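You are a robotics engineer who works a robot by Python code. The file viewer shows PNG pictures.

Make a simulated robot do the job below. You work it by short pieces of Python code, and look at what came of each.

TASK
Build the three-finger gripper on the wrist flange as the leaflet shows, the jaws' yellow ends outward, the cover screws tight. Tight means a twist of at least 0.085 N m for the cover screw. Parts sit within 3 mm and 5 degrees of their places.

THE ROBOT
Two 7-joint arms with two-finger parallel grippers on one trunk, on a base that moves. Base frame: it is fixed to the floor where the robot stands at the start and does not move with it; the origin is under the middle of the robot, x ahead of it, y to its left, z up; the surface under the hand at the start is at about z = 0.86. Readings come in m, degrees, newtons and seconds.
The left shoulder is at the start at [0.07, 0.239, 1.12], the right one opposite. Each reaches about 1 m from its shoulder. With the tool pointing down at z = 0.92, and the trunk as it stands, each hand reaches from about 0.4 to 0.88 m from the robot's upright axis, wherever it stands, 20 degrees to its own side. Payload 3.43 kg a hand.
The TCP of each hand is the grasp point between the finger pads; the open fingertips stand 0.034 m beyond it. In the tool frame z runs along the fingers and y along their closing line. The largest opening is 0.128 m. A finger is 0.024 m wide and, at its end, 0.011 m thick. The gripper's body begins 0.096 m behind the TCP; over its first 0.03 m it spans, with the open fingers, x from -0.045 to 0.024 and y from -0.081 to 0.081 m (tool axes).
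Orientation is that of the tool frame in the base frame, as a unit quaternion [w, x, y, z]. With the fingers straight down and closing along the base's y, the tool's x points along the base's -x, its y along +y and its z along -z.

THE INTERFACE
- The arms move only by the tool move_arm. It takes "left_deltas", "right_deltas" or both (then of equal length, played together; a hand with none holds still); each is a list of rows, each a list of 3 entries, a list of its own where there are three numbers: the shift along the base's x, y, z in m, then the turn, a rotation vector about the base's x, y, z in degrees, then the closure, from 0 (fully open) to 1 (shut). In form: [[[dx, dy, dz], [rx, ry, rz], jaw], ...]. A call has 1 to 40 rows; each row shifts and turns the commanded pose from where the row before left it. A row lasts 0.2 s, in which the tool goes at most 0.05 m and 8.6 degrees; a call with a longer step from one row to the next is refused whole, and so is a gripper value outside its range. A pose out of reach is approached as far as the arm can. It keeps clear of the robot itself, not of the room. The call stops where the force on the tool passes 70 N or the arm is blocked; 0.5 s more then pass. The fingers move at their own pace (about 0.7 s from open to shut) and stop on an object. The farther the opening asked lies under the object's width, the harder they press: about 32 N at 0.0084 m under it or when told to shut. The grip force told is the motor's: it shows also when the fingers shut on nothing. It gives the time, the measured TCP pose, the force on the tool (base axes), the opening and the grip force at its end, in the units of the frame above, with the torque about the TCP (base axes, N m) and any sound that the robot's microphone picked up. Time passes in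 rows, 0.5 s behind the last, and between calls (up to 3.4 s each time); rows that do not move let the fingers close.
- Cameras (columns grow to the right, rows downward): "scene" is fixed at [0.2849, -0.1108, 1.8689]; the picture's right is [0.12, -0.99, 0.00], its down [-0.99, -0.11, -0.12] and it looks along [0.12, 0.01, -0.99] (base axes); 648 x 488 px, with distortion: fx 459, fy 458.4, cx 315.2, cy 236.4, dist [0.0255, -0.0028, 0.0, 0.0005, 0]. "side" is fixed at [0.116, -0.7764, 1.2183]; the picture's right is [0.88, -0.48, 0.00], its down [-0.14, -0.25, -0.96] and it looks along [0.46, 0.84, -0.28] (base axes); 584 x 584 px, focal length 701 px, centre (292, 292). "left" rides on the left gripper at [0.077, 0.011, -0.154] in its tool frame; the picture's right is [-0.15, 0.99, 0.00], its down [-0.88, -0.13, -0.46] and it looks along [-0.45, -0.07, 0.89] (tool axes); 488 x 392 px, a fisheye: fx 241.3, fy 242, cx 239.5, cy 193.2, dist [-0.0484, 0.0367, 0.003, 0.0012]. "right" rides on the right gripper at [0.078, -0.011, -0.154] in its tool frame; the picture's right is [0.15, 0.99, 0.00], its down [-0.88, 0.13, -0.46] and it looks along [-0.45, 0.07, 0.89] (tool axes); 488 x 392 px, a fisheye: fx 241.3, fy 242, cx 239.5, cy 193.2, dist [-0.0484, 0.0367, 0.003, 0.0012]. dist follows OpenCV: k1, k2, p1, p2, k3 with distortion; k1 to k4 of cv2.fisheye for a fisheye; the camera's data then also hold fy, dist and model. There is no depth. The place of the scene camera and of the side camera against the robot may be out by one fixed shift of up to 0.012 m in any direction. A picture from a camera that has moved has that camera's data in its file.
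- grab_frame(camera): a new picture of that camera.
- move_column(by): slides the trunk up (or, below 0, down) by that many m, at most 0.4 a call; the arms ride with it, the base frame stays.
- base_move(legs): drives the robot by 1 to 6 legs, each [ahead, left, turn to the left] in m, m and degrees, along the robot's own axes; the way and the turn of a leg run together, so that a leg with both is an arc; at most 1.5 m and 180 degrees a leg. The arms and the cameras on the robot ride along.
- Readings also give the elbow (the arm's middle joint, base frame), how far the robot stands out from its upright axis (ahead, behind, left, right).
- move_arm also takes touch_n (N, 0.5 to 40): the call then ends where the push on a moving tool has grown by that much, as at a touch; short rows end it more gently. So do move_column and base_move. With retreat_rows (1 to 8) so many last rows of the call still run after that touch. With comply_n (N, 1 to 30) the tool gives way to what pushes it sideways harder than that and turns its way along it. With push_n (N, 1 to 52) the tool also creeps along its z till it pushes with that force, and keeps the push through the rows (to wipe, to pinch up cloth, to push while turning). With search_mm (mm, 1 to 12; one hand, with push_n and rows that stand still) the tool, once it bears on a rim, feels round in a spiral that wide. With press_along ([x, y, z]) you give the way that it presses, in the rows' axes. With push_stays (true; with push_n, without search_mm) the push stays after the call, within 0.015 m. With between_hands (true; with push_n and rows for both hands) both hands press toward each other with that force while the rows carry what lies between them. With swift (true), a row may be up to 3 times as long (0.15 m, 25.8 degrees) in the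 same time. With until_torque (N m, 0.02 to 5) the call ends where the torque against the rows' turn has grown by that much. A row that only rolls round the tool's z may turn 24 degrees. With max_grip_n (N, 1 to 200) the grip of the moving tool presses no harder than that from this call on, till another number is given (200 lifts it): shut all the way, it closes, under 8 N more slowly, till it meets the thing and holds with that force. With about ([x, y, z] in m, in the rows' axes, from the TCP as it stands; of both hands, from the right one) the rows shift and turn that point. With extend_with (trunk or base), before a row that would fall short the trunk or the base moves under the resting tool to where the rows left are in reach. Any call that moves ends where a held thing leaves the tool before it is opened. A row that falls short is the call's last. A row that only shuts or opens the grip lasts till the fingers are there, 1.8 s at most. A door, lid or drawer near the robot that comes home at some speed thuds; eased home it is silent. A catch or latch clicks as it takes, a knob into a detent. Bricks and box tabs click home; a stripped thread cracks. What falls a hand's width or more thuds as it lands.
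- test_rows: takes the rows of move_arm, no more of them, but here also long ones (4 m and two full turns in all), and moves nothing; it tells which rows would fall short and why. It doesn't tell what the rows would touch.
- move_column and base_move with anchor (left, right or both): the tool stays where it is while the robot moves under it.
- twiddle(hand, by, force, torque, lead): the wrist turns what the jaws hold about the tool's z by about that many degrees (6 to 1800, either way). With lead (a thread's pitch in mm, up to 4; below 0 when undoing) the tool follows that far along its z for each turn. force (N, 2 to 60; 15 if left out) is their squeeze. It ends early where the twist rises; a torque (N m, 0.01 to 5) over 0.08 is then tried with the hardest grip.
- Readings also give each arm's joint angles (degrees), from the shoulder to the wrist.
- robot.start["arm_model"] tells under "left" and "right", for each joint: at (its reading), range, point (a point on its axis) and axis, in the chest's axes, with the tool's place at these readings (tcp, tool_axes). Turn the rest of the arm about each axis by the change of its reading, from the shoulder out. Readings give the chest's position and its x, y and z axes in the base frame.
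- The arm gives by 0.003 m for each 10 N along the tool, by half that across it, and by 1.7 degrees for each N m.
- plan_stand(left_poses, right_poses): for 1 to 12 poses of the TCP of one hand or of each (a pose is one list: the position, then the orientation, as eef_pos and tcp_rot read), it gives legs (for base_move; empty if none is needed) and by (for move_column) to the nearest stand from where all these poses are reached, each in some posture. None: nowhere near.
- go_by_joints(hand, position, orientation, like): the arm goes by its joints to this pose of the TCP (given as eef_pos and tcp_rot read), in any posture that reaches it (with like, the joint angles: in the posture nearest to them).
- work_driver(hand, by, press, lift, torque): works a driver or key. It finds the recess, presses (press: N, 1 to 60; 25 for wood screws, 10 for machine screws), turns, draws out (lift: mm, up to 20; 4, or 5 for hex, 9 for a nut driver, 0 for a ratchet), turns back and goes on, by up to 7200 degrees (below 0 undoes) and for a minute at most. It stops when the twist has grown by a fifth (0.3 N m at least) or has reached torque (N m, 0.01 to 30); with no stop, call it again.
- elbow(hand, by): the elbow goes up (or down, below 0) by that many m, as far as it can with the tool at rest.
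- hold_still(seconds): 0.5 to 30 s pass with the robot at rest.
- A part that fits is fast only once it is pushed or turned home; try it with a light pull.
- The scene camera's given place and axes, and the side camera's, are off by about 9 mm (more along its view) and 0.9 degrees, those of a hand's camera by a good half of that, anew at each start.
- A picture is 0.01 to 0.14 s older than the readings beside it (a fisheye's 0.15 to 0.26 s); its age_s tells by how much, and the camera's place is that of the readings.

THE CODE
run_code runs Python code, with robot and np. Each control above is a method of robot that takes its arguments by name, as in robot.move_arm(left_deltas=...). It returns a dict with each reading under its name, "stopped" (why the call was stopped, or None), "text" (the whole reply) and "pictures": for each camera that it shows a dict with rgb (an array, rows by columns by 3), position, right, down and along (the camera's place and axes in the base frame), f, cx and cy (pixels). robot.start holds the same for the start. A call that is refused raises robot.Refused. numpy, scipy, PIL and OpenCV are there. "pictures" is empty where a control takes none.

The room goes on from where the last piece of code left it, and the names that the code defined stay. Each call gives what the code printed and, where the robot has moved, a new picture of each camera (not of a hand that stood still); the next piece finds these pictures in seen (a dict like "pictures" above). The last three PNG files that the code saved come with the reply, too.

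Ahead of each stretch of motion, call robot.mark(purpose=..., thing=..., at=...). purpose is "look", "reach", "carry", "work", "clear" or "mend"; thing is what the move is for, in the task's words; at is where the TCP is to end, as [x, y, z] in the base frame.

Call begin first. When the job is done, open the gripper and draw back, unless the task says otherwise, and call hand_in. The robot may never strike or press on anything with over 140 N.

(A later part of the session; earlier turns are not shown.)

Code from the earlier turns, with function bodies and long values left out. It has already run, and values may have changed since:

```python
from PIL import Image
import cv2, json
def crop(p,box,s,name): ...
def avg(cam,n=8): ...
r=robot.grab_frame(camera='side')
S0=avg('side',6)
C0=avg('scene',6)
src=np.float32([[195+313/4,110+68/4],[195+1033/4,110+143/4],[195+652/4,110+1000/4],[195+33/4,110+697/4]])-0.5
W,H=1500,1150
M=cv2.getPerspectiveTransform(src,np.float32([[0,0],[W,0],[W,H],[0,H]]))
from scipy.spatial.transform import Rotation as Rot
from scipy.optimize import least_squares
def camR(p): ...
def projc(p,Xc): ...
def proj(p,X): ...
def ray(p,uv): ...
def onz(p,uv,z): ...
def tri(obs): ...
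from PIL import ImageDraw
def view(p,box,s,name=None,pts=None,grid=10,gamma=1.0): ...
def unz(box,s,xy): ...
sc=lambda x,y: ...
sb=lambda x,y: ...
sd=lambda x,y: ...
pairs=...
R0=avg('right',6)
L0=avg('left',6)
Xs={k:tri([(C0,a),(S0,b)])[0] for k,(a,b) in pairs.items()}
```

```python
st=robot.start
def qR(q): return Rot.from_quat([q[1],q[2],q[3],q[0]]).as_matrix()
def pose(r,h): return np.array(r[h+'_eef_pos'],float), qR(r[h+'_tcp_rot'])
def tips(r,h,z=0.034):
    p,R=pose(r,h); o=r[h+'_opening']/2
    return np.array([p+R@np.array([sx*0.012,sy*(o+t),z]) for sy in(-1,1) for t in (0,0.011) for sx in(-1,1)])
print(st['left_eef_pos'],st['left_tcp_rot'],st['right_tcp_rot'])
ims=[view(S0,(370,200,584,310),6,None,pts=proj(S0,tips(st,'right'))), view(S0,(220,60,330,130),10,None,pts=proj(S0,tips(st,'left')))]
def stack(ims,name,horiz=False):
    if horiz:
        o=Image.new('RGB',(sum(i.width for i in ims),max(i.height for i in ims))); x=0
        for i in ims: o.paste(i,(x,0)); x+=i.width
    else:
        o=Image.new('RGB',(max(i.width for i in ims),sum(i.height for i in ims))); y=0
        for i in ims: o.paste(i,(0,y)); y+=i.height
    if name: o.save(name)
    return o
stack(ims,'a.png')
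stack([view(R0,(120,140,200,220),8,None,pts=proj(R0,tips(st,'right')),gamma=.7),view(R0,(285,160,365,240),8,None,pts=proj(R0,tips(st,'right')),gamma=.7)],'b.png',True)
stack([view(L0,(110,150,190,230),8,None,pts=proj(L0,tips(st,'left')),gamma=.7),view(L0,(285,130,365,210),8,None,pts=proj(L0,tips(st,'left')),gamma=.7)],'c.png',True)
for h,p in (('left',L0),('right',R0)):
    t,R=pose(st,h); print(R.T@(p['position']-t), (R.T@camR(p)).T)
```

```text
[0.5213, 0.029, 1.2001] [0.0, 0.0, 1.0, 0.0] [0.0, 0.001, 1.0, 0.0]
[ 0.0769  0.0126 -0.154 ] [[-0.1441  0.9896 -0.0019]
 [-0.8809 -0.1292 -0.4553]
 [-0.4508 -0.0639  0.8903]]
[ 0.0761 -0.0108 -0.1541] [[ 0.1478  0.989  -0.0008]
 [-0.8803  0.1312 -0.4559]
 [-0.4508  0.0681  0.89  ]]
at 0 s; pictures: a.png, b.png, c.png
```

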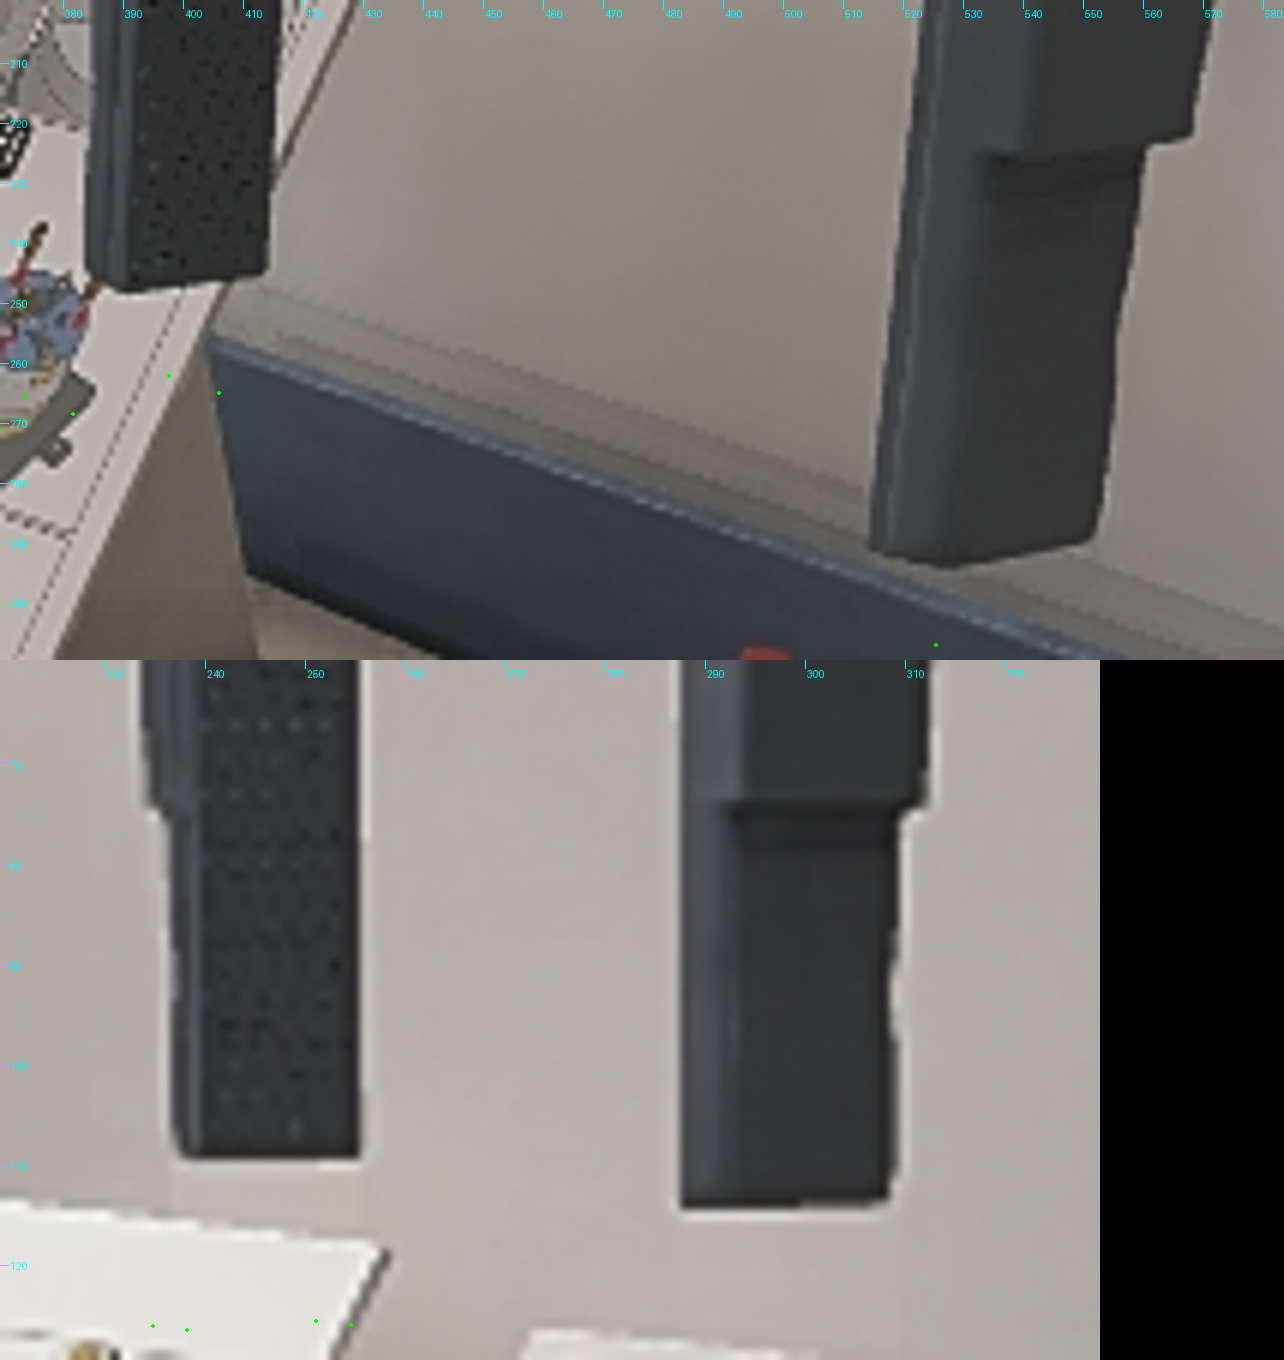

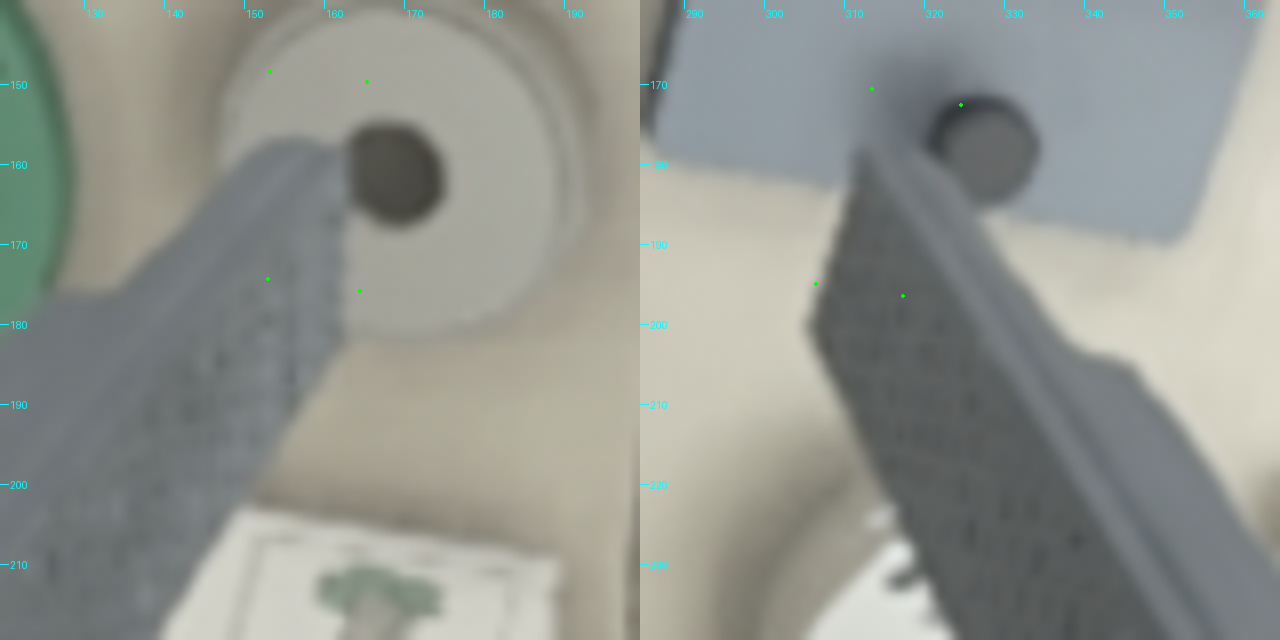

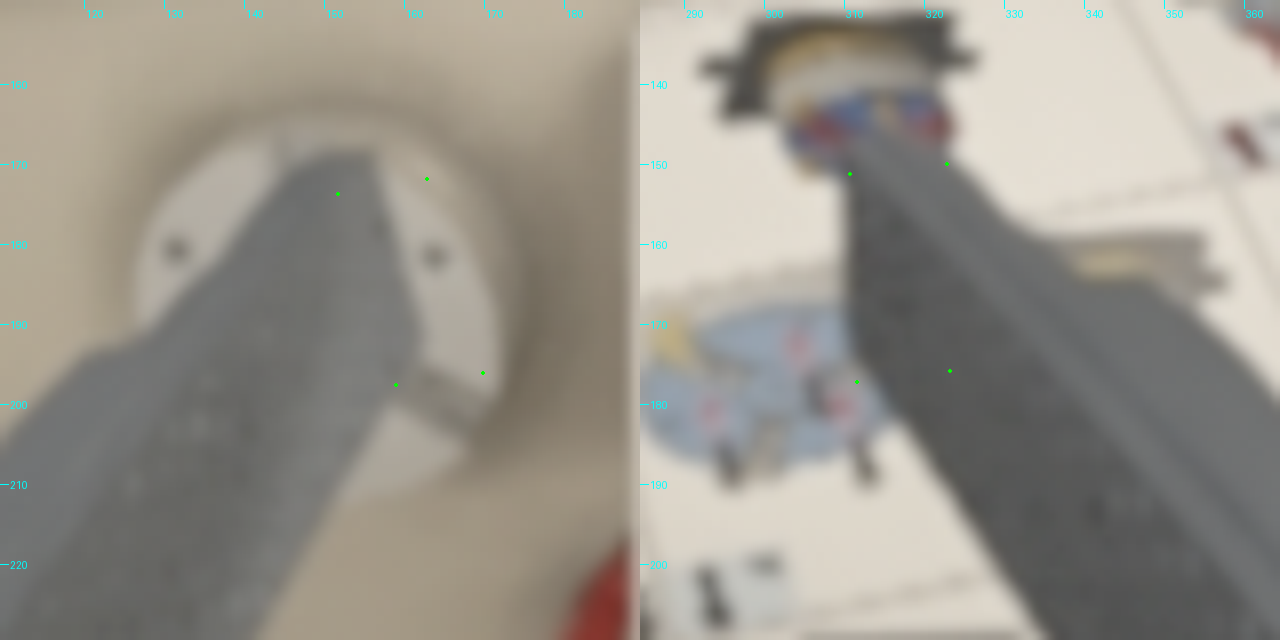

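```python
FR={}  # name -> (cam, pic, reading)
FR['C0']=('scene',C0,st); FR['S0']=('side',S0,st); FR['R0']=('right',R0,st); FR['L0']=('left',L0,st)
OBS=[] # (frame, point, uv, sigma)
def add(fr,d,sig=0.4):
    for k,uv in d.items():
        OBS[:]=[o for o in OBS if not(o[0]==fr and o[1]==k)]
        OBS.append((fr,k,np.array(uv,float),sig))
ca=lambda x,y: unz((235,150),6,(x,y)); cb=lambda x,y: unz((95,160),8,(x,y)); cc=lambda x,y: unz((320,55),10,(x,y))
add('C0',{'fh_far':ca(276,442),'fh_L':ca(167,581),'fh_R':ca(342,603),'dow1':ca(664,740),'dow2':ca(805,758),'dow3':ca(945,777),
 'scr1':ca(684,573),'scr2':ca(822,592),'scr3':ca(963,611),'y1':ca(708,401),'y2':ca(848,421),'y3':ca(989,440),'knob':ca(865,261),'spring':ca(1152,285),
 'tabR':ca(490,581),'tabL':ca(45,520),'cover':cb(460,626),'cv_far':cb(447,464),'cv_L':cb(322,722),'cv_R':cb(608,689),'cs_far':cb(452,521),'cs_L':cb(372,687),'cs_R':cb(556,666),
 'bh_far':cc(504,542),'bh_L':cc(242,776),'bh_R':cc(585,880),'bs_far':cc(483,611),'bs_L':cc(314,761),'bs_R':cc(534,828),'piston':cb(763,190),
 'jA_big':ca(262,246),'jA_sm':ca(313,243),'jB_big':ca(1088,598),'jB_sm':ca(1095,648)},0.3)
add('S0',{k:v[1] for k,v in pairs.items()},0.4)
add('S0',{'bs_far':sd(1152,210),'bs_L':sd(995,199),'bs_R':sd(1074,254),'cv_far':sb(413,285),'cs_far':sb(370,295),'cv_R':sb(279,363),'cs_R':sb(280,347),'cs_L':sb(199,305),
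 'jA_big':sb(1064,433),'jA_sm':sb(1106,451),'jB_big':sd(648,632),'jB_sm':sd(594,661)},0.4)
ra=lambda x,y: unz((225,40),5,(x,y)); la=lambda x,y: unz((40,0),4,(x,y))
add('R0',{'fh_far':ra(992,572),'fh_L':ra(1077,468),'fh_R':ra(982,427),'dow1':ra(763,245),'dow2':ra(642,201),'dow3':ra(506,157),'y1':ra(697,576),'y2':ra(577,548),'y3':ra(443,518),
 'knob':ra(518,695),'spring':ra(209,651),'tabR':ra(835,417),'bh_far':ra(464,1102),'bs_far':ra(483,1075),'bh_R':ra(463,961),'jB_big':ra(336,331),'jB_sm':ra(331,279),'cv_far':ra(1276,636),'cv_R':ra(1267,517),'cs_R':ra(1278,532),'cs_far':ra(1281,608)},0.5)
add('L0',{'fh_far':la(625,273),'fh_L':la(676,154),'fh_R':la(544,181),'dow1':la(316,186),'dow2':la(235,216),'dow3':la(162,246),'knob':la(299,537),'tabR':la(469,243),'tabL':la(792,181),
 'cover':la(1167,117),'cv_far':la(1195,196),'cs_far':la(1185,169),'cv_L':la(1216,65),'cs_L':la(1198,83),'cv_R':la(1084,93),'cs_R':la(1114,102),'piston':la(1077,358),'jA_big':la(681,412),'jA_sm':la(646,425),'bh_R':la(368,724),'bh_L':la(497,728)},0.5)
TOB=[ # frame, hand, sx, sy, uv, sigma
('R0','right',1,-1,(162.7,157.7),.6),('R0','right',-1,-1,(162.7,182),.6),('R0','right',1,1,(311.7,177.7),.6),('R0','right',-1,1,(305.2,200),.6),
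('L0','left',1,-1,(156.3,168.2),.7),('L0','left',-1,-1,(162.2,192.5),.7),('L0','left',-1,1,(310.6,173.5),1.),
('S0','right',1,1,(391,248.3),.7),('S0','right',-1,1,(414,245),.7),('S0','right',1,-1,(514.3,291),.7),
('S0','left',1,1,(239.3,109.3),.6),('S0','left',-1,1,(255.4,109.2),.6),('S0','left',1,-1,(287.5,114.3),.6)]
LEVEL=[['fh_far','fh_L','fh_R'],['dow1','dow2','dow3'],['scr1','scr2','scr3'],['y1','y2','y3'],['cover','cv_far','cv_L','cv_R','cs_far','cs_L','cs_R'],['bh_far','bh_L','bh_R','bs_far','bs_L','bs_R'],['tabL','tabR'],['jA_big','jB_big'],['jA_sm','jB_sm']]
CAL={c:np.zeros(6) for c in('scene','side','left','right')}; PT={}; PW=[0.011]
KNOWN=[] # (point, axis, value, sigma)
def corr(p,cam,cal=None):
    c=CAL[cam] if cal is None else cal
    R=camR(p); q=dict(p); q['position']=np.array(p['position'])+R@c[:3]
    R2=R@Rot.from_rotvec(c[3:]).as_matrix(); q['right'],q['down'],q['along']=R2.T
    return q
def BA(verbose=True):
    cams=list(CAL); names=sorted({o[1] for o in OBS})
    for n in names:
        if n not in PT:
            ob=[(corr(FR[o[0]][1],FR[o[0]][0]),o[2]) for o in OBS if o[1]==n]
            PT[n]=tri(ob)[0] if len(ob)>1 else onz(ob[0][0],ob[0][1],0.89)
    hf=[f for f in FR if FR[f][0] in('left','right')]
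    x0=np.concatenate([CAL[c] for c in cams]+[PT[n] for n in names]+[PW]+[np.zeros(6*len(hf))])
    idx={n:i for i,n in enumerate(names)}
    byf={f:[o for o in OBS if o[0]==f] for f in FR}
    def res(x,det=False):
        cal={c:x[6*i:6*i+6] for i,c in enumerate(cams)}; X=x[24:24+3*len(names)].reshape(-1,3); pw=x[24+3*len(names)]
        df=x[25+3*len(names):].reshape(-1,6)
        out=[];D=[]
        for f in FR:
            p=corr(FR[f][1],FR[f][0],cal[FR[f][0]]); pw_=p
            if f in hf: pw_=corr(p,None,df[hf.index(f)])
            ob=byf[f]
            if ob:
                e=proj(pw_,X[[idx[o[1]] for o in ob]])-np.array([o[2] for o in ob])
                out.append((e/np.array([o[3] for o in ob])[:,None]).ravel())
                if det: D+=[(f,o[1],ee) for o,ee in zip(ob,e)]
            for t in TOB:
                if t[0]!=f: continue
                r=FR[f][2]; tp,R=pose(r,t[1]); e=proj(p,tp+R@np.array([t[2]*pw,t[3]*r[t[1]+'_opening']/2,0.034]))[0]-t[4]
                out.append(e/t[5]); 
                if det: D.append((f,t[1:4],e))
        for c in cams:
            s=(0.012,0.016) if c in('scene','side') else (0.004,0.008)
            out.append(cal[c][:3]/s[0]); out.append(cal[c][3:]/s[1])
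        out.append((df[:,:3]/0.0003).ravel()); out.append((df[:,3:]/0.0012).ravel())
        for g in LEVEL:
            z=np.array([X[idx[n],2] for n in g if n in idx]); 
            if len(z)>1: out.append((z-z.mean())/0.00015)
        for n,a,v,s in KNOWN:
            if n in idx: out.append([(X[idx[n],a]-v)/s])
        out.append([(pw-0.011)/0.001])
        return D if det else np.concatenate(out)
    s=least_squares(res,x0,loss='soft_l1',f_scale=2,x_scale=1e-3,max_nfev=40)
    x=s.x
    for i,c in enumerate(cams): CAL[c]=x[6*i:6*i+6]
    for n in names: PT[n]=x[24+3*idx[n]:27+3*idx[n]]
    PW[0]=x[24+3*len(names)]
    cov=np.linalg.pinv(s.jac.T@s.jac); sdv=np.sqrt(np.diag(cov))
    if verbose:
        print('cost',s.cost,'n',len(s.fun),'pw',PW)
        for i,c in enumerate(cams): print(c,CAL[c][:3]*1e3,np.degrees(CAL[c][3:]),'+-',np.round(sdv[6*i:6*i+3]*1e3,1))
        for f,n,e in res(x,True):
            if np.abs(e).max()>0.9: print('  res',f,n,np.round(e,1))
        if verbose>1:
            for n in names: print(n,PT[n],np.round(sdv[24+3*idx[n]:27+3*idx[n]]*1e3,1))
BA(2)
```

```text
cost 24.172388595657715 n 310 pw [np.float64(0.011263140086278819)]
scene [-1.9889  4.9154  7.3222] [-0.2828  0.7227 -0.2963] +- [4.6 6.2 2.1]
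side [-9.1472 11.0755 13.5072] [-0.4461  0.4471 -0.1274] +- [1.5 1.1 1.7]
left [4.2242 2.595  7.0127] [ 0.0578 -0.0403 -0.5365] +- [0.9 1.  1.2]
right [ 1.003  -5.7021 -0.4933] [-0.0263  0.2076  0.2074] +- [0.7 0.9 0.8]
  res L0 ('left', -1, -1) [ 0.9 -0.5]
  res L0 ('left', -1, 1) [-1.   0.2]
bh_L [ 0.6276 -0.1424  0.9017] [1.2 1.  1. ]
bh_R [ 0.6135 -0.2186  0.9016] [1.1 0.9 1. ]
bh_far [ 0.6865 -0.1928  0.9017] [1.3 1.  1. ]
bs_L [ 0.6329 -0.1575  0.9016] [1.2 1.  1. ]
bs_R [ 0.624  -0.2066  0.9016] [1.1 1.  1. ]
bs_far [ 0.6711 -0.1902  0.9017] [1.3 1.  1. ]
cover [0.353  0.2415 0.8686] [1.4 2.  1.4]
cs_L [0.3336 0.2621 0.8686] [1.4 2.1 1.4]
cs_R [0.3453 0.2142 0.8686] [1.3 1.9 1.4]
cs_far [0.3814 0.2481 0.8686] [1.4 2.  1.4]
cv_L [0.3229 0.2736 0.8686] [1.5 2.1 1.4]
cv_R [0.3409 0.1993 0.8686] [1.3 1.8 1.4]
cv_far [0.3962 0.252  0.8686] [1.4 2.  1.4]
dow1 [ 0.3266 -0.1801  0.8948] [1.  0.9 1. ]
dow2 [ 0.3259 -0.2298  0.8948] [0.9 0.9 1. ]
dow3 [ 0.3251 -0.2791  0.8948] [0.9 0.8 1. ]
fh_L [ 0.3603 -0.0006  0.9007] [1.  1.2 1. ]
fh_R [ 0.3598 -0.0623  0.9007] [1.  1.1 1. ]
fh_far [ 0.4136 -0.032   0.9007] [1.1 1.1 1. ]
jA_big [ 0.4846 -0.0178  0.8935] [1.1 1.1 0.9]
jA_sm [ 0.4877 -0.0354  0.8934] [1.1 1.1 0.9]
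jB_big [ 0.3944 -0.323   0.8936] [0.9 0.7 0.9]
jB_sm [ 0.3772 -0.3274  0.8934] [0.9 0.7 0.9]
knob [ 0.5038 -0.2315  0.8986] [1.  0.9 0.9]
piston [0.4798 0.1751 0.8814] [1.4 1.7 1.3]
scr1 [ 0.3858 -0.1806  0.8916] [1.  0.9 0.9]
scr2 [ 0.385  -0.2302  0.8916] [1.  0.9 0.9]
scr3 [ 0.3844 -0.2798  0.8917] [0.9 0.8 0.9]
spring [ 0.5131 -0.3397  0.8763] [1.  0.8 1. ]
tabL [0.3792 0.0494 0.8698] [1.3 1.4 1.1]
tabR [ 0.377  -0.113   0.8698] [1.1 1.  1.1]
y1 [ 0.4452 -0.1812  0.9089] [0.9 0.9 0.8]
y2 [ 0.4445 -0.2307  0.9089] [0.9 0.8 0.8]
y3 [ 0.4436 -0.2803  0.9089] [0.9 0.7 0.8]
at 0 s; pictures: none, as the robot has not moved
```

```python
def Ryaw(psi,tilt=0):
    return Rot.from_euler('z',psi,degrees=True).as_matrix()@np.diag([-1.,1,-1])
def Rq(R):
    q=Rot.from_matrix(R).as_quat(); return [float(q[3]),float(q[0]),float(q[1]),float(q[2])]
def PS(p,psi): return [float(a) for a in p]+Rq(Ryaw(psi))
rp=[PS((0.326,-0.18,0.915),0),PS((0.325,-0.28,0.915),0),PS((0.36,0.0,0.94),0),PS((0.36,-0.062,0.94),0),PS((0.643,-0.185,0.91),30),PS((0.378,-0.032,0.95),-20),PS((0.745,-0.16,0.92),-60),PS((0.365,-0.055,0.99),60),PS((0.36,0,1.05),0)]
lp=[PS((0.48,0.175,0.9),0),PS((0.378,-0.032,0.96),0),PS((0.49,0.335,0.91),-76),PS((0.29,0.13,0.92),-110),PS((0.353,0.24,0.9),-47),PS((0.365,-0.01,0.99),-60),PS((0.36,-0.06,0.96),-120)]
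print(robot.plan_stand(right_poses=rp)['text'])
print(robot.plan_stand(left_poses=lp)['text'])
print(robot.plan_stand(left_poses=lp,right_poses=rp)['text'])
def tr(hand,seq,cur=None):
    r=cur or LAST[0]; p,R=pose(r,hand); rows=[]
    for q,psi in seq:
        R2=Ryaw(psi); q=np.array(q,float)
        rows.append([list(map(float,q-p)),list(map(float,np.degrees(Rot.from_matrix(R2@R.T).as_rotvec()))),0.5]); p,R=q,R2
    return robot.test_rows(**{hand+'_deltas':rows})['text']
LAST=[st]
print(tr('right',[((0.325,-0.28,0.98),0),((0.325,-0.28,0.915),0),((0.326,-0.18,0.915),0),((0.36,0,0.98),0),((0.36,0,0.93),0),((0.36,-0.06,0.93),0)]))
print(tr('left',[((0.48,0.175,1.0),0),((0.48,0.175,0.9),0),((0.29,0.13,0.92),-110),((0.36,-0.06,0.96),-120)]))
```

```text
legs: [[0.075, 0.0, 0.0]]
by: 0.3
legs: [[-0.075, 0.0, 0.0]]
by: 0.0
legs: [[0.075, 0.0, 0.0]]
by: 0.3
right hand would fall short: row 1, 2, 3, 4, 5, 6 (row 1: joint 4 at its end (1 is at the shoulder); short by 0.041 m and 0.0 degrees; another posture of the arm reaches the last pose; with extend_with the robot looks for a place from which the rows are in reach)
left hand would fall short: row 3, 4 (row 3: joint 4 at its end (1 is at the shoulder); short by 0.081 m and 44.0 degrees; another posture of the arm reaches the last pose; with extend_with the robot looks for a place from which the rows are in reach)
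at 0 s; pictures: scene, side
```

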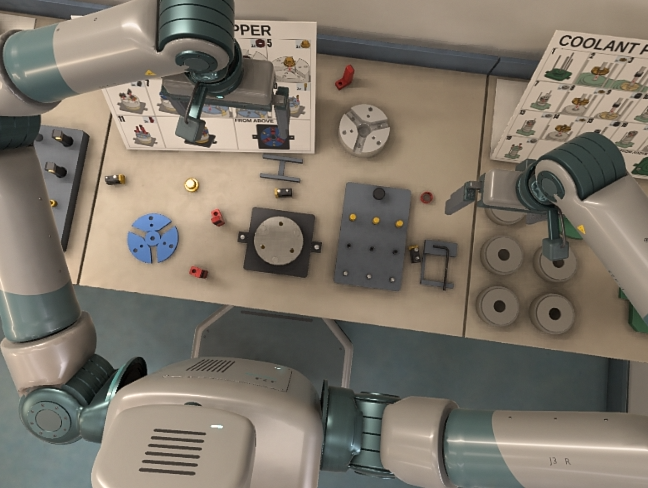

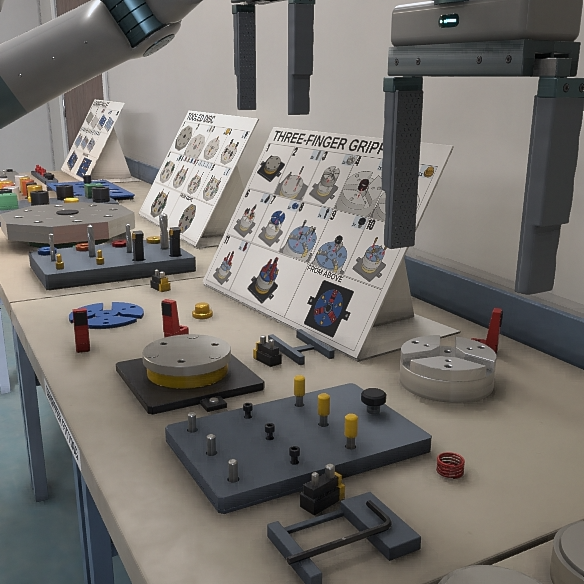

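```python
AM=st['arm_model']
def fk(h,q,full=False):
    m=AM[h]; R=np.eye(3); t=np.zeros(3); pts=[];ax=[]
    for i in range(7):
        a=np.array(m['axis'][i]); a=a/np.linalg.norm(a); p=np.array(m['point'][i])
        pts.append(R@p+t); ax.append(R@a)
        Ri=Rot.from_rotvec(a*np.radians(q[i]-m['at'][i])).as_matrix()
        t=R@(p-Ri@p)+t; R=R@Ri
    T=R@np.array(m['tcp'])+t; RR=R@np.array(m['tool_axes']).T
    return (T,RR,np.array(pts),np.array(ax)) if full else (T,RR)
def ik(h,p,R,q0,chest,iters=60,mid=0.3):
    rg=np.array(AM[h]['range']); q=np.array(q0,float); p=np.array(p)-chest
    for it in range(iters):
        T,RR,pts,ax=fk(h,q,True)
        e=np.r_[p-T,0.3*Rot.from_matrix(R@RR.T).as_rotvec()]
        J=np.r_[np.cross(ax,T-pts).T,0.3*ax.T]
        Jp=J.T@np.linalg.inv(J@J.T+1e-5*np.eye(6))
        g=1/np.maximum(q-rg[:,0],2)**2-1/np.maximum(rg[:,1]-q,2)**2
        dq=np.degrees(Jp@e)+(np.eye(7)-Jp@J)@np.clip(g*2000*mid,-4,4)
        dq*=min(1,10/np.abs(dq).max()); q=np.clip(q+dq,rg[:,0],rg[:,1])
    return q,np.linalg.norm(e),np.min(np.minimum(q-rg[:,0],rg[:,1]-q))
ch0=np.array(st['chest position'])
RT=[((0.325,-0.28,0.915),0),((0.36,0,0.93),0),((0.643,-0.185,0.91),30),((0.385,-0.325,0.91),14),((0.745,-0.16,0.92),0),((0.365,-0.055,0.99),60),((0.365,-0.055,0.99),-60),((0.36,0,1.05),0)]
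LT=[((0.48,0.175,0.9),0),((0.378,-0.032,0.96),0),((0.49,0.335,0.91),-76),((0.29,0.13,0.92),-110),((0.29,0.13,0.92),70),((0.353,0.24,0.9),-47),((0.365,-0.01,0.99),-60),((0.36,-0.06,0.96),-120)]
for dx,dz in [(-0.15,0),(-0.12,0.15),(-0.08,0.25),(0,0.3)]:
    print('stand',dx,dz)
    for h,T in (('right',RT),('left',LT)):
        for p,psi in T:
            q,e,m=ik(h,p,Ryaw(psi),st[h+'_joint angles'],ch0+[dx,0,dz])
            print('  ',h,p,psi,np.round(q),round(e,3),round(m), np.round(fk(h,q,True)[2][3]+ch0+[dx,0,dz],2))
```

```text
stand -0.15 0
   right (0.325, -0.28, 0.915) 0 [ -49.  133.   41.  127.  -77.   62. -115.] 0.0 14 [ 0.17 -0.54  1.3 ]
   right (0.36, 0, 0.93) 0 [-66. 147.  70. 113. -74.  70. -90.] 0.151 0 [ 0.27 -0.45  1.26]
   right (0.643, -0.185, 0.91) 30 [ -66.  147.   59.   59.  -63.   75. -172.] 0.22 0 [ 0.27 -0.45  1.26]
   right (0.385, -0.325, 0.91) 14 [ -50.  133.   38.  115.  -73.   62. -143.] 0.0 14 [ 0.17 -0.54  1.3 ]
   right (0.745, -0.16, 0.92) 0 [ -66.  147.   55.   37.  -54.   78. -158.] 0.374 0 [ 0.27 -0.45  1.26]
   right (0.365, -0.055, 0.99) 60 [ -64.  147.   73.  112.  -69.   76. -157.] 0.082 0 [ 0.26 -0.45  1.28]
   right (0.365, -0.055, 0.99) -60 [-61. 147.  69. 112. -67.  73. -39.] 0.087 0 [ 0.25 -0.45  1.3 ]
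   right (0.36, 0, 1.05) 0 [-57. 147.  74. 107. -61.  77. -97.] 0.141 0 [ 0.24 -0.45  1.32]
   left (0.48, 0.175, 0.9) 0 [  96.   34.  -97.   96.  -85.   86. -119.] 0.0 29 [0.29 0.45 1.15]
   left (0.378, -0.032, 0.96) 0 [104.  13. -96. 102. -77.  84. -92.] 0.0 31 [0.33 0.3  1.22]
   left (0.49, 0.335, 0.91) -76 [  90.   49.  -85.   93.  -90.   94. -172.] 0.211 0 [0.22 0.54 1.12]
   left (0.29, 0.13, 0.92) -110 [  87.   36.  -79.  131.  -86.   98. -172.] 0.121 0 [0.29 0.46 1.1 ]
   left (0.29, 0.13, 0.92) 70 [102.  36. -98. 131. -83.  83. -17.] 0.0 13 [0.28 0.47 1.19]
   left (0.353, 0.24, 0.9) -47 [  94.   51.  -92.  122.  -87.   89. -155.] 0.0 17 [0.22 0.55 1.14]
   left (0.365, -0.01, 0.99) -60 [ 105.   16.  -92.  105.  -75.   88. -151.] 0.0 21 [0.33 0.33 1.23]
   left (0.36, -0.06, 0.96) -120 [  91.    9.  -80.  102.  -86.  100. -172.] 0.18 0 [0.35 0.27 1.14]
stand -0.12 0.15
   right (0.325, -0.28, 0.915) 0 [ -66.  137.   33.  129. -102.   49.  -99.] 0.0 0 [ 0.26 -0.52  1.38]
   right (0.36, 0, 0.93) 0 [-66. 147.  56. 119. -92.  55. -76.] 0.221 0 [ 0.3  -0.45  1.41]
   right (0.643, -0.185, 0.91) 30 [ -66.  147.   46.   70.  -61.   56. -172.] 0.252 0 [ 0.3  -0.45  1.4 ]
   right (0.385, -0.325, 0.91) 14 [ -66.  135.   32.  117.  -92.   47. -130.] 0.0 0 [ 0.25 -0.53  1.38]
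   right (0.745, -0.16, 0.92) 0 [ -66.  147.   46.   50.  -51.   60. -154.] 0.383 0 [ 0.3  -0.45  1.4 ]
   right (0.365, -0.055, 0.99) 60 [ -66.  147.   59.  120.  -85.   59. -146.] 0.124 0 [ 0.3  -0.45  1.41]
   right (0.365, -0.055, 0.99) -60 [-66. 147.  59. 120. -85.  59. -26.] 0.124 0 [ 0.3  -0.45  1.41]
   right (0.36, 0, 1.05) 0 [-66. 147.  68. 118. -78.  66. -84.] 0.155 0 [ 0.3  -0.45  1.41]
   left (0.48, 0.175, 0.9) 0 [  80.   35.  -96.   99. -100.   80. -115.] 0.0 35 [0.31 0.46 1.2 ]
   left (0.378, -0.032, 0.96) 0 [  89.   12. -100.  107.  -94.   80.  -85.] 0.0 35 [0.38 0.3  1.25]
   left (0.49, 0.335, 0.91) -76 [  86.   50. -104.   97.  -94.   74. -172.] 0.193 0 [0.25 0.55 1.24]
   left (0.29, 0.13, 0.92) -110 [ 109.   22. -137.  133. -104.   50. -172.] 0.048 0 [0.34 0.38 1.38]
   left (0.29, 0.13, 0.92) 70 [  83.   35. -104.  133. -106.   81.  -10.] 0.0 11 [0.31 0.46 1.22]
   left (0.353, 0.24, 0.9) -47 [  78.   51.  -99.  124. -106.   80. -152.] 0.0 20 [0.24 0.55 1.2 ]
   left (0.365, -0.01, 0.99) -60 [  91.   16.  -99.  112.  -92.   82. -143.] 0.0 29 [0.37 0.32 1.27]
   left (0.36, -0.06, 0.96) -120 [  93.    8. -105.  107.  -91.   75. -172.] 0.152 0 [0.38 0.27 1.28]
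stand -0.08 0.25
   right (0.325, -0.28, 0.915) 0 [ -66.  147.   19.  129. -129.   35.  -72.] 0.091 0 [ 0.34 -0.46  1.49]
   right (0.36, 0, 0.93) 0 [ -66.  147.   49.  125. -112.   50.  -58.] 0.301 0 [ 0.34 -0.45  1.5 ]
   right (0.643, -0.185, 0.91) 30 [ -66.  147.   39.   77.  -66.   43. -165.] 0.296 0 [ 0.34 -0.45  1.5 ]
   right (0.385, -0.325, 0.91) 14 [ -66.  146.   17.  118. -112.   29. -108.] 0.075 0 [ 0.33 -0.47  1.49]
   right (0.745, -0.16, 0.92) 0 [ -66.  147.   40.   60.  -53.   48. -149.] 0.401 0 [ 0.34 -0.45  1.5 ]
   right (0.365, -0.055, 0.99) 60 [ -66.  147.   50.  126. -103.   51. -130.] 0.195 0 [ 0.34 -0.45  1.5 ]
   right (0.365, -0.055, 0.99) -60 [ -66.  147.   50.  126. -103.   51.  -10.] 0.195 0 [ 0.34 -0.45  1.5 ]
   right (0.36, 0, 1.05) 0 [-66. 147.  59. 126. -94.  57. -69.] 0.205 0 [ 0.34 -0.45  1.51]
   left (0.48, 0.175, 0.9) 0 [  70.   36.  -98.  100. -110.   74. -111.] 0.0 41 [0.33 0.46 1.24]
   left (0.378, -0.032, 0.96) 0 [  78.   12. -104.  109. -107.   79.  -80.] 0.0 35 [0.41 0.3  1.27]
   left (0.49, 0.335, 0.91) -76 [  88.   47. -124.   98.  -97.   55. -172.] 0.161 0 [0.3  0.54 1.34]
   left (0.29, 0.13, 0.92) -110 [  90.   24. -134.  131. -122.   59. -172.] 0.005 0 [0.39 0.39 1.35]
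   left (0.29, 0.13, 0.92) 70 [  69.   35. -107.  131. -123.   81.   -8.] 0.0 13 [0.33 0.46 1.23]
   left (0.353, 0.24, 0.9) -47 [  68.   50. -104.  123. -120.   73. -148.] 0.0 21 [0.27 0.55 1.25]
   left (0.365, -0.01, 0.99) -60 [  81.   15. -104.  115. -105.   79. -137.] 0.0 29 [0.41 0.32 1.3 ]
   left (0.36, -0.06, 0.96) -120 [  98.   -2. -128.  108.  -95.   52. -172.] 0.098 0 [0.42 0.2  1.41]
stand 0 0.3
   right (0.325, -0.28, 0.915) 0 [ -66.  147.   16.  138. -152.   46.  -51.] 0.197 0 [ 0.42 -0.46  1.54]
   right (0.36, 0, 0.93) 0 [ -66.  147.   45.  136. -131.   57.  -35.] 0.369 0 [ 0.42 -0.45  1.55]
   right (0.643, -0.185, 0.91) 30 [ -66.  147.   34.   90.  -80.   34. -147.] 0.284 0 [ 0.42 -0.46  1.55]
   right (0.385, -0.325, 0.91) 14 [ -66.  144.   14.  127. -142.   33.  -80.] 0.156 0 [ 0.4  -0.48  1.54]
   right (0.745, -0.16, 0.92) 0 [ -66.  147.   37.   74.  -63.   39. -136.] 0.364 0 [ 0.42 -0.46  1.55]
   right (0.365, -0.055, 0.99) 60 [ -66.  147.   45.  138. -123.   54. -106.] 0.257 0 [ 0.42 -0.45  1.55]
   right (0.365, -0.055, 0.99) -60 [ -66.  147.   46.  138. -123.   54.   14.] 0.257 0 [ 0.42 -0.45  1.55]
   right (0.36, 0, 1.05) 0 [ -66.  147.   55.  138. -111.   57.  -46.] 0.256 0 [ 0.42 -0.45  1.56]
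   left (0.48, 0.175, 0.9) 0 [  63.   38. -101.  109. -120.   73. -102.] 0.0 35 [0.39 0.48 1.25]
   left (0.378, -0.032, 0.96) 0 [  71.   10. -109.  116. -117.   80.  -69.] 0.0 28 [0.47 0.28 1.27]
   left (0.49, 0.335, 0.91) -76 [  95.   41. -147.  108. -107.   36. -172.] 0.064 0 [0.41 0.51 1.42]
   left (0.29, 0.13, 0.92) -110 [  76.   23. -134.  136. -137.   69. -163.] 0.0 8 [0.46 0.39 1.3 ]
   left (0.29, 0.13, 0.92) 70 [  58.   33. -112.  136. -137.   85.   -0.] 0.0 8 [0.38 0.45 1.21]
   left (0.353, 0.24, 0.9) -47 [  57.   51. -106.  128. -133.   73. -140.] 0.0 16 [0.31 0.55 1.25]
   left (0.365, -0.01, 0.99) -60 [  74.   12. -109.  123. -115.   81. -125.] 0.0 21 [0.48 0.3  1.29]
   left (0.36, -0.06, 0.96) -120 [  90.   -5. -130.  115. -109.   55. -172.] 0.008 0 [0.49 0.17 1.4 ]
at 0 s; pictures: none, as the robot has not moved
```

```python
rng=np.random.default_rng(0); sols=[]
rg=np.array(AM['right']['range'])
for i in range(40):
    q,e,m=ik('right',(0.33,-0.19,1.0),Ryaw(0),rng.uniform(rg[:,0],rg[:,1]),ch0+[-0.12,0,0],iters=100)
    if e<1e-3 and not any(np.abs(q-s).max()<15 for s in sols): sols.append(q); print(np.round(q),round(m),np.round(fk('right',q,True)[2][3]+ch0+[-0.12,0,0],2))
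```

```text
[110.  45. -95. 128. -72.  89. -97.] 16 [ 0.26 -0.52  1.23]
[-47. 141.  57. 128. 115. -69.  75.] 6 [ 0.22 -0.49  1.34]
[109.  45. -93. 128. 107. -90.  83.] 16 [ 0.26 -0.52  1.22]
at 0 s; pictures: none, as the robot has not moved
```

```python
def show(r,keys=('time','left_eef_pos','left_tcp_rot','right_eef_pos','right_tcp_rot')):
    print(r['text'])
robot.mark(purpose='reach',thing='first dowel pin (stand back so that the near parts are in reach)',at=[0.329,-0.40,1.113])
r=robot.base_move(legs=[[-0.12,0,0]]); LAST[0]=r; print(r['text'])
R1=avg('right',5); L1=avg('left',5); C1=avg('scene',5); S1=avg('side',4); r1=r
names=list(PT)
view(R1,(225,80,488,290),5,'a.png',pts=proj(corr(R1,'right'),[PT[n] for n in names]))
view(L1,(40,40,400,260),4,'b.png',pts=proj(corr(L1,'left'),[PT[n] for n in names]))
view(C1,(90,10,330,165),6,'c.png')
```

```text
time: 2.1
left_eef_pos: [0.4002, 0.0283, 1.2005]
left_tcp_rot: [-0.001, 0.0, 1.0, 0.0]
left_wrist_force: [-0.4, 0.1, 0.1]
left_wrist_torque: [0.01, -0.02, 0.0]
left_opening: 0.1279
left_grasp_force: 0.1
left_joint angles: [113.6, 16.4, -72.2, 90.7, -65.2, 112.6, -96.9]
left_elbow: [0.3286, 0.3274, 1.2982]
right_eef_pos: [0.3265, -0.4023, 1.1137]
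right_tcp_rot: [0.0, 0.001, 1.0, 0.0]
right_wrist_force: [0.1, 0.9, -0.1]
right_wrist_torque: [-0.04, 0.0, -0.02]
right_opening: 0.1279
right_grasp_force: 0.2
right_joint angles: [-12.8, 126.5, 25.9, 115.5, -53.9, 83.0, -144.2]
right_elbow: [0.0354, -0.5743, 1.3706]
trunk travel left (down, up): [-0.6, 0.34]
robot x, y, heading: [-0.128, 0.0009, -0.3]
stands out: [0.567, 0.299, 0.405, 0.666]
chest position: [-0.1177, -0.0019, 1.1187]
chest axes: [[1.0, -0.0023, -0.0034], [0.0023, 1.0, 0.0013], [0.0034, -0.0014, 1.0]]
at 2 s; pictures: scene, right, left, side, a.png, b.png, c.png
```

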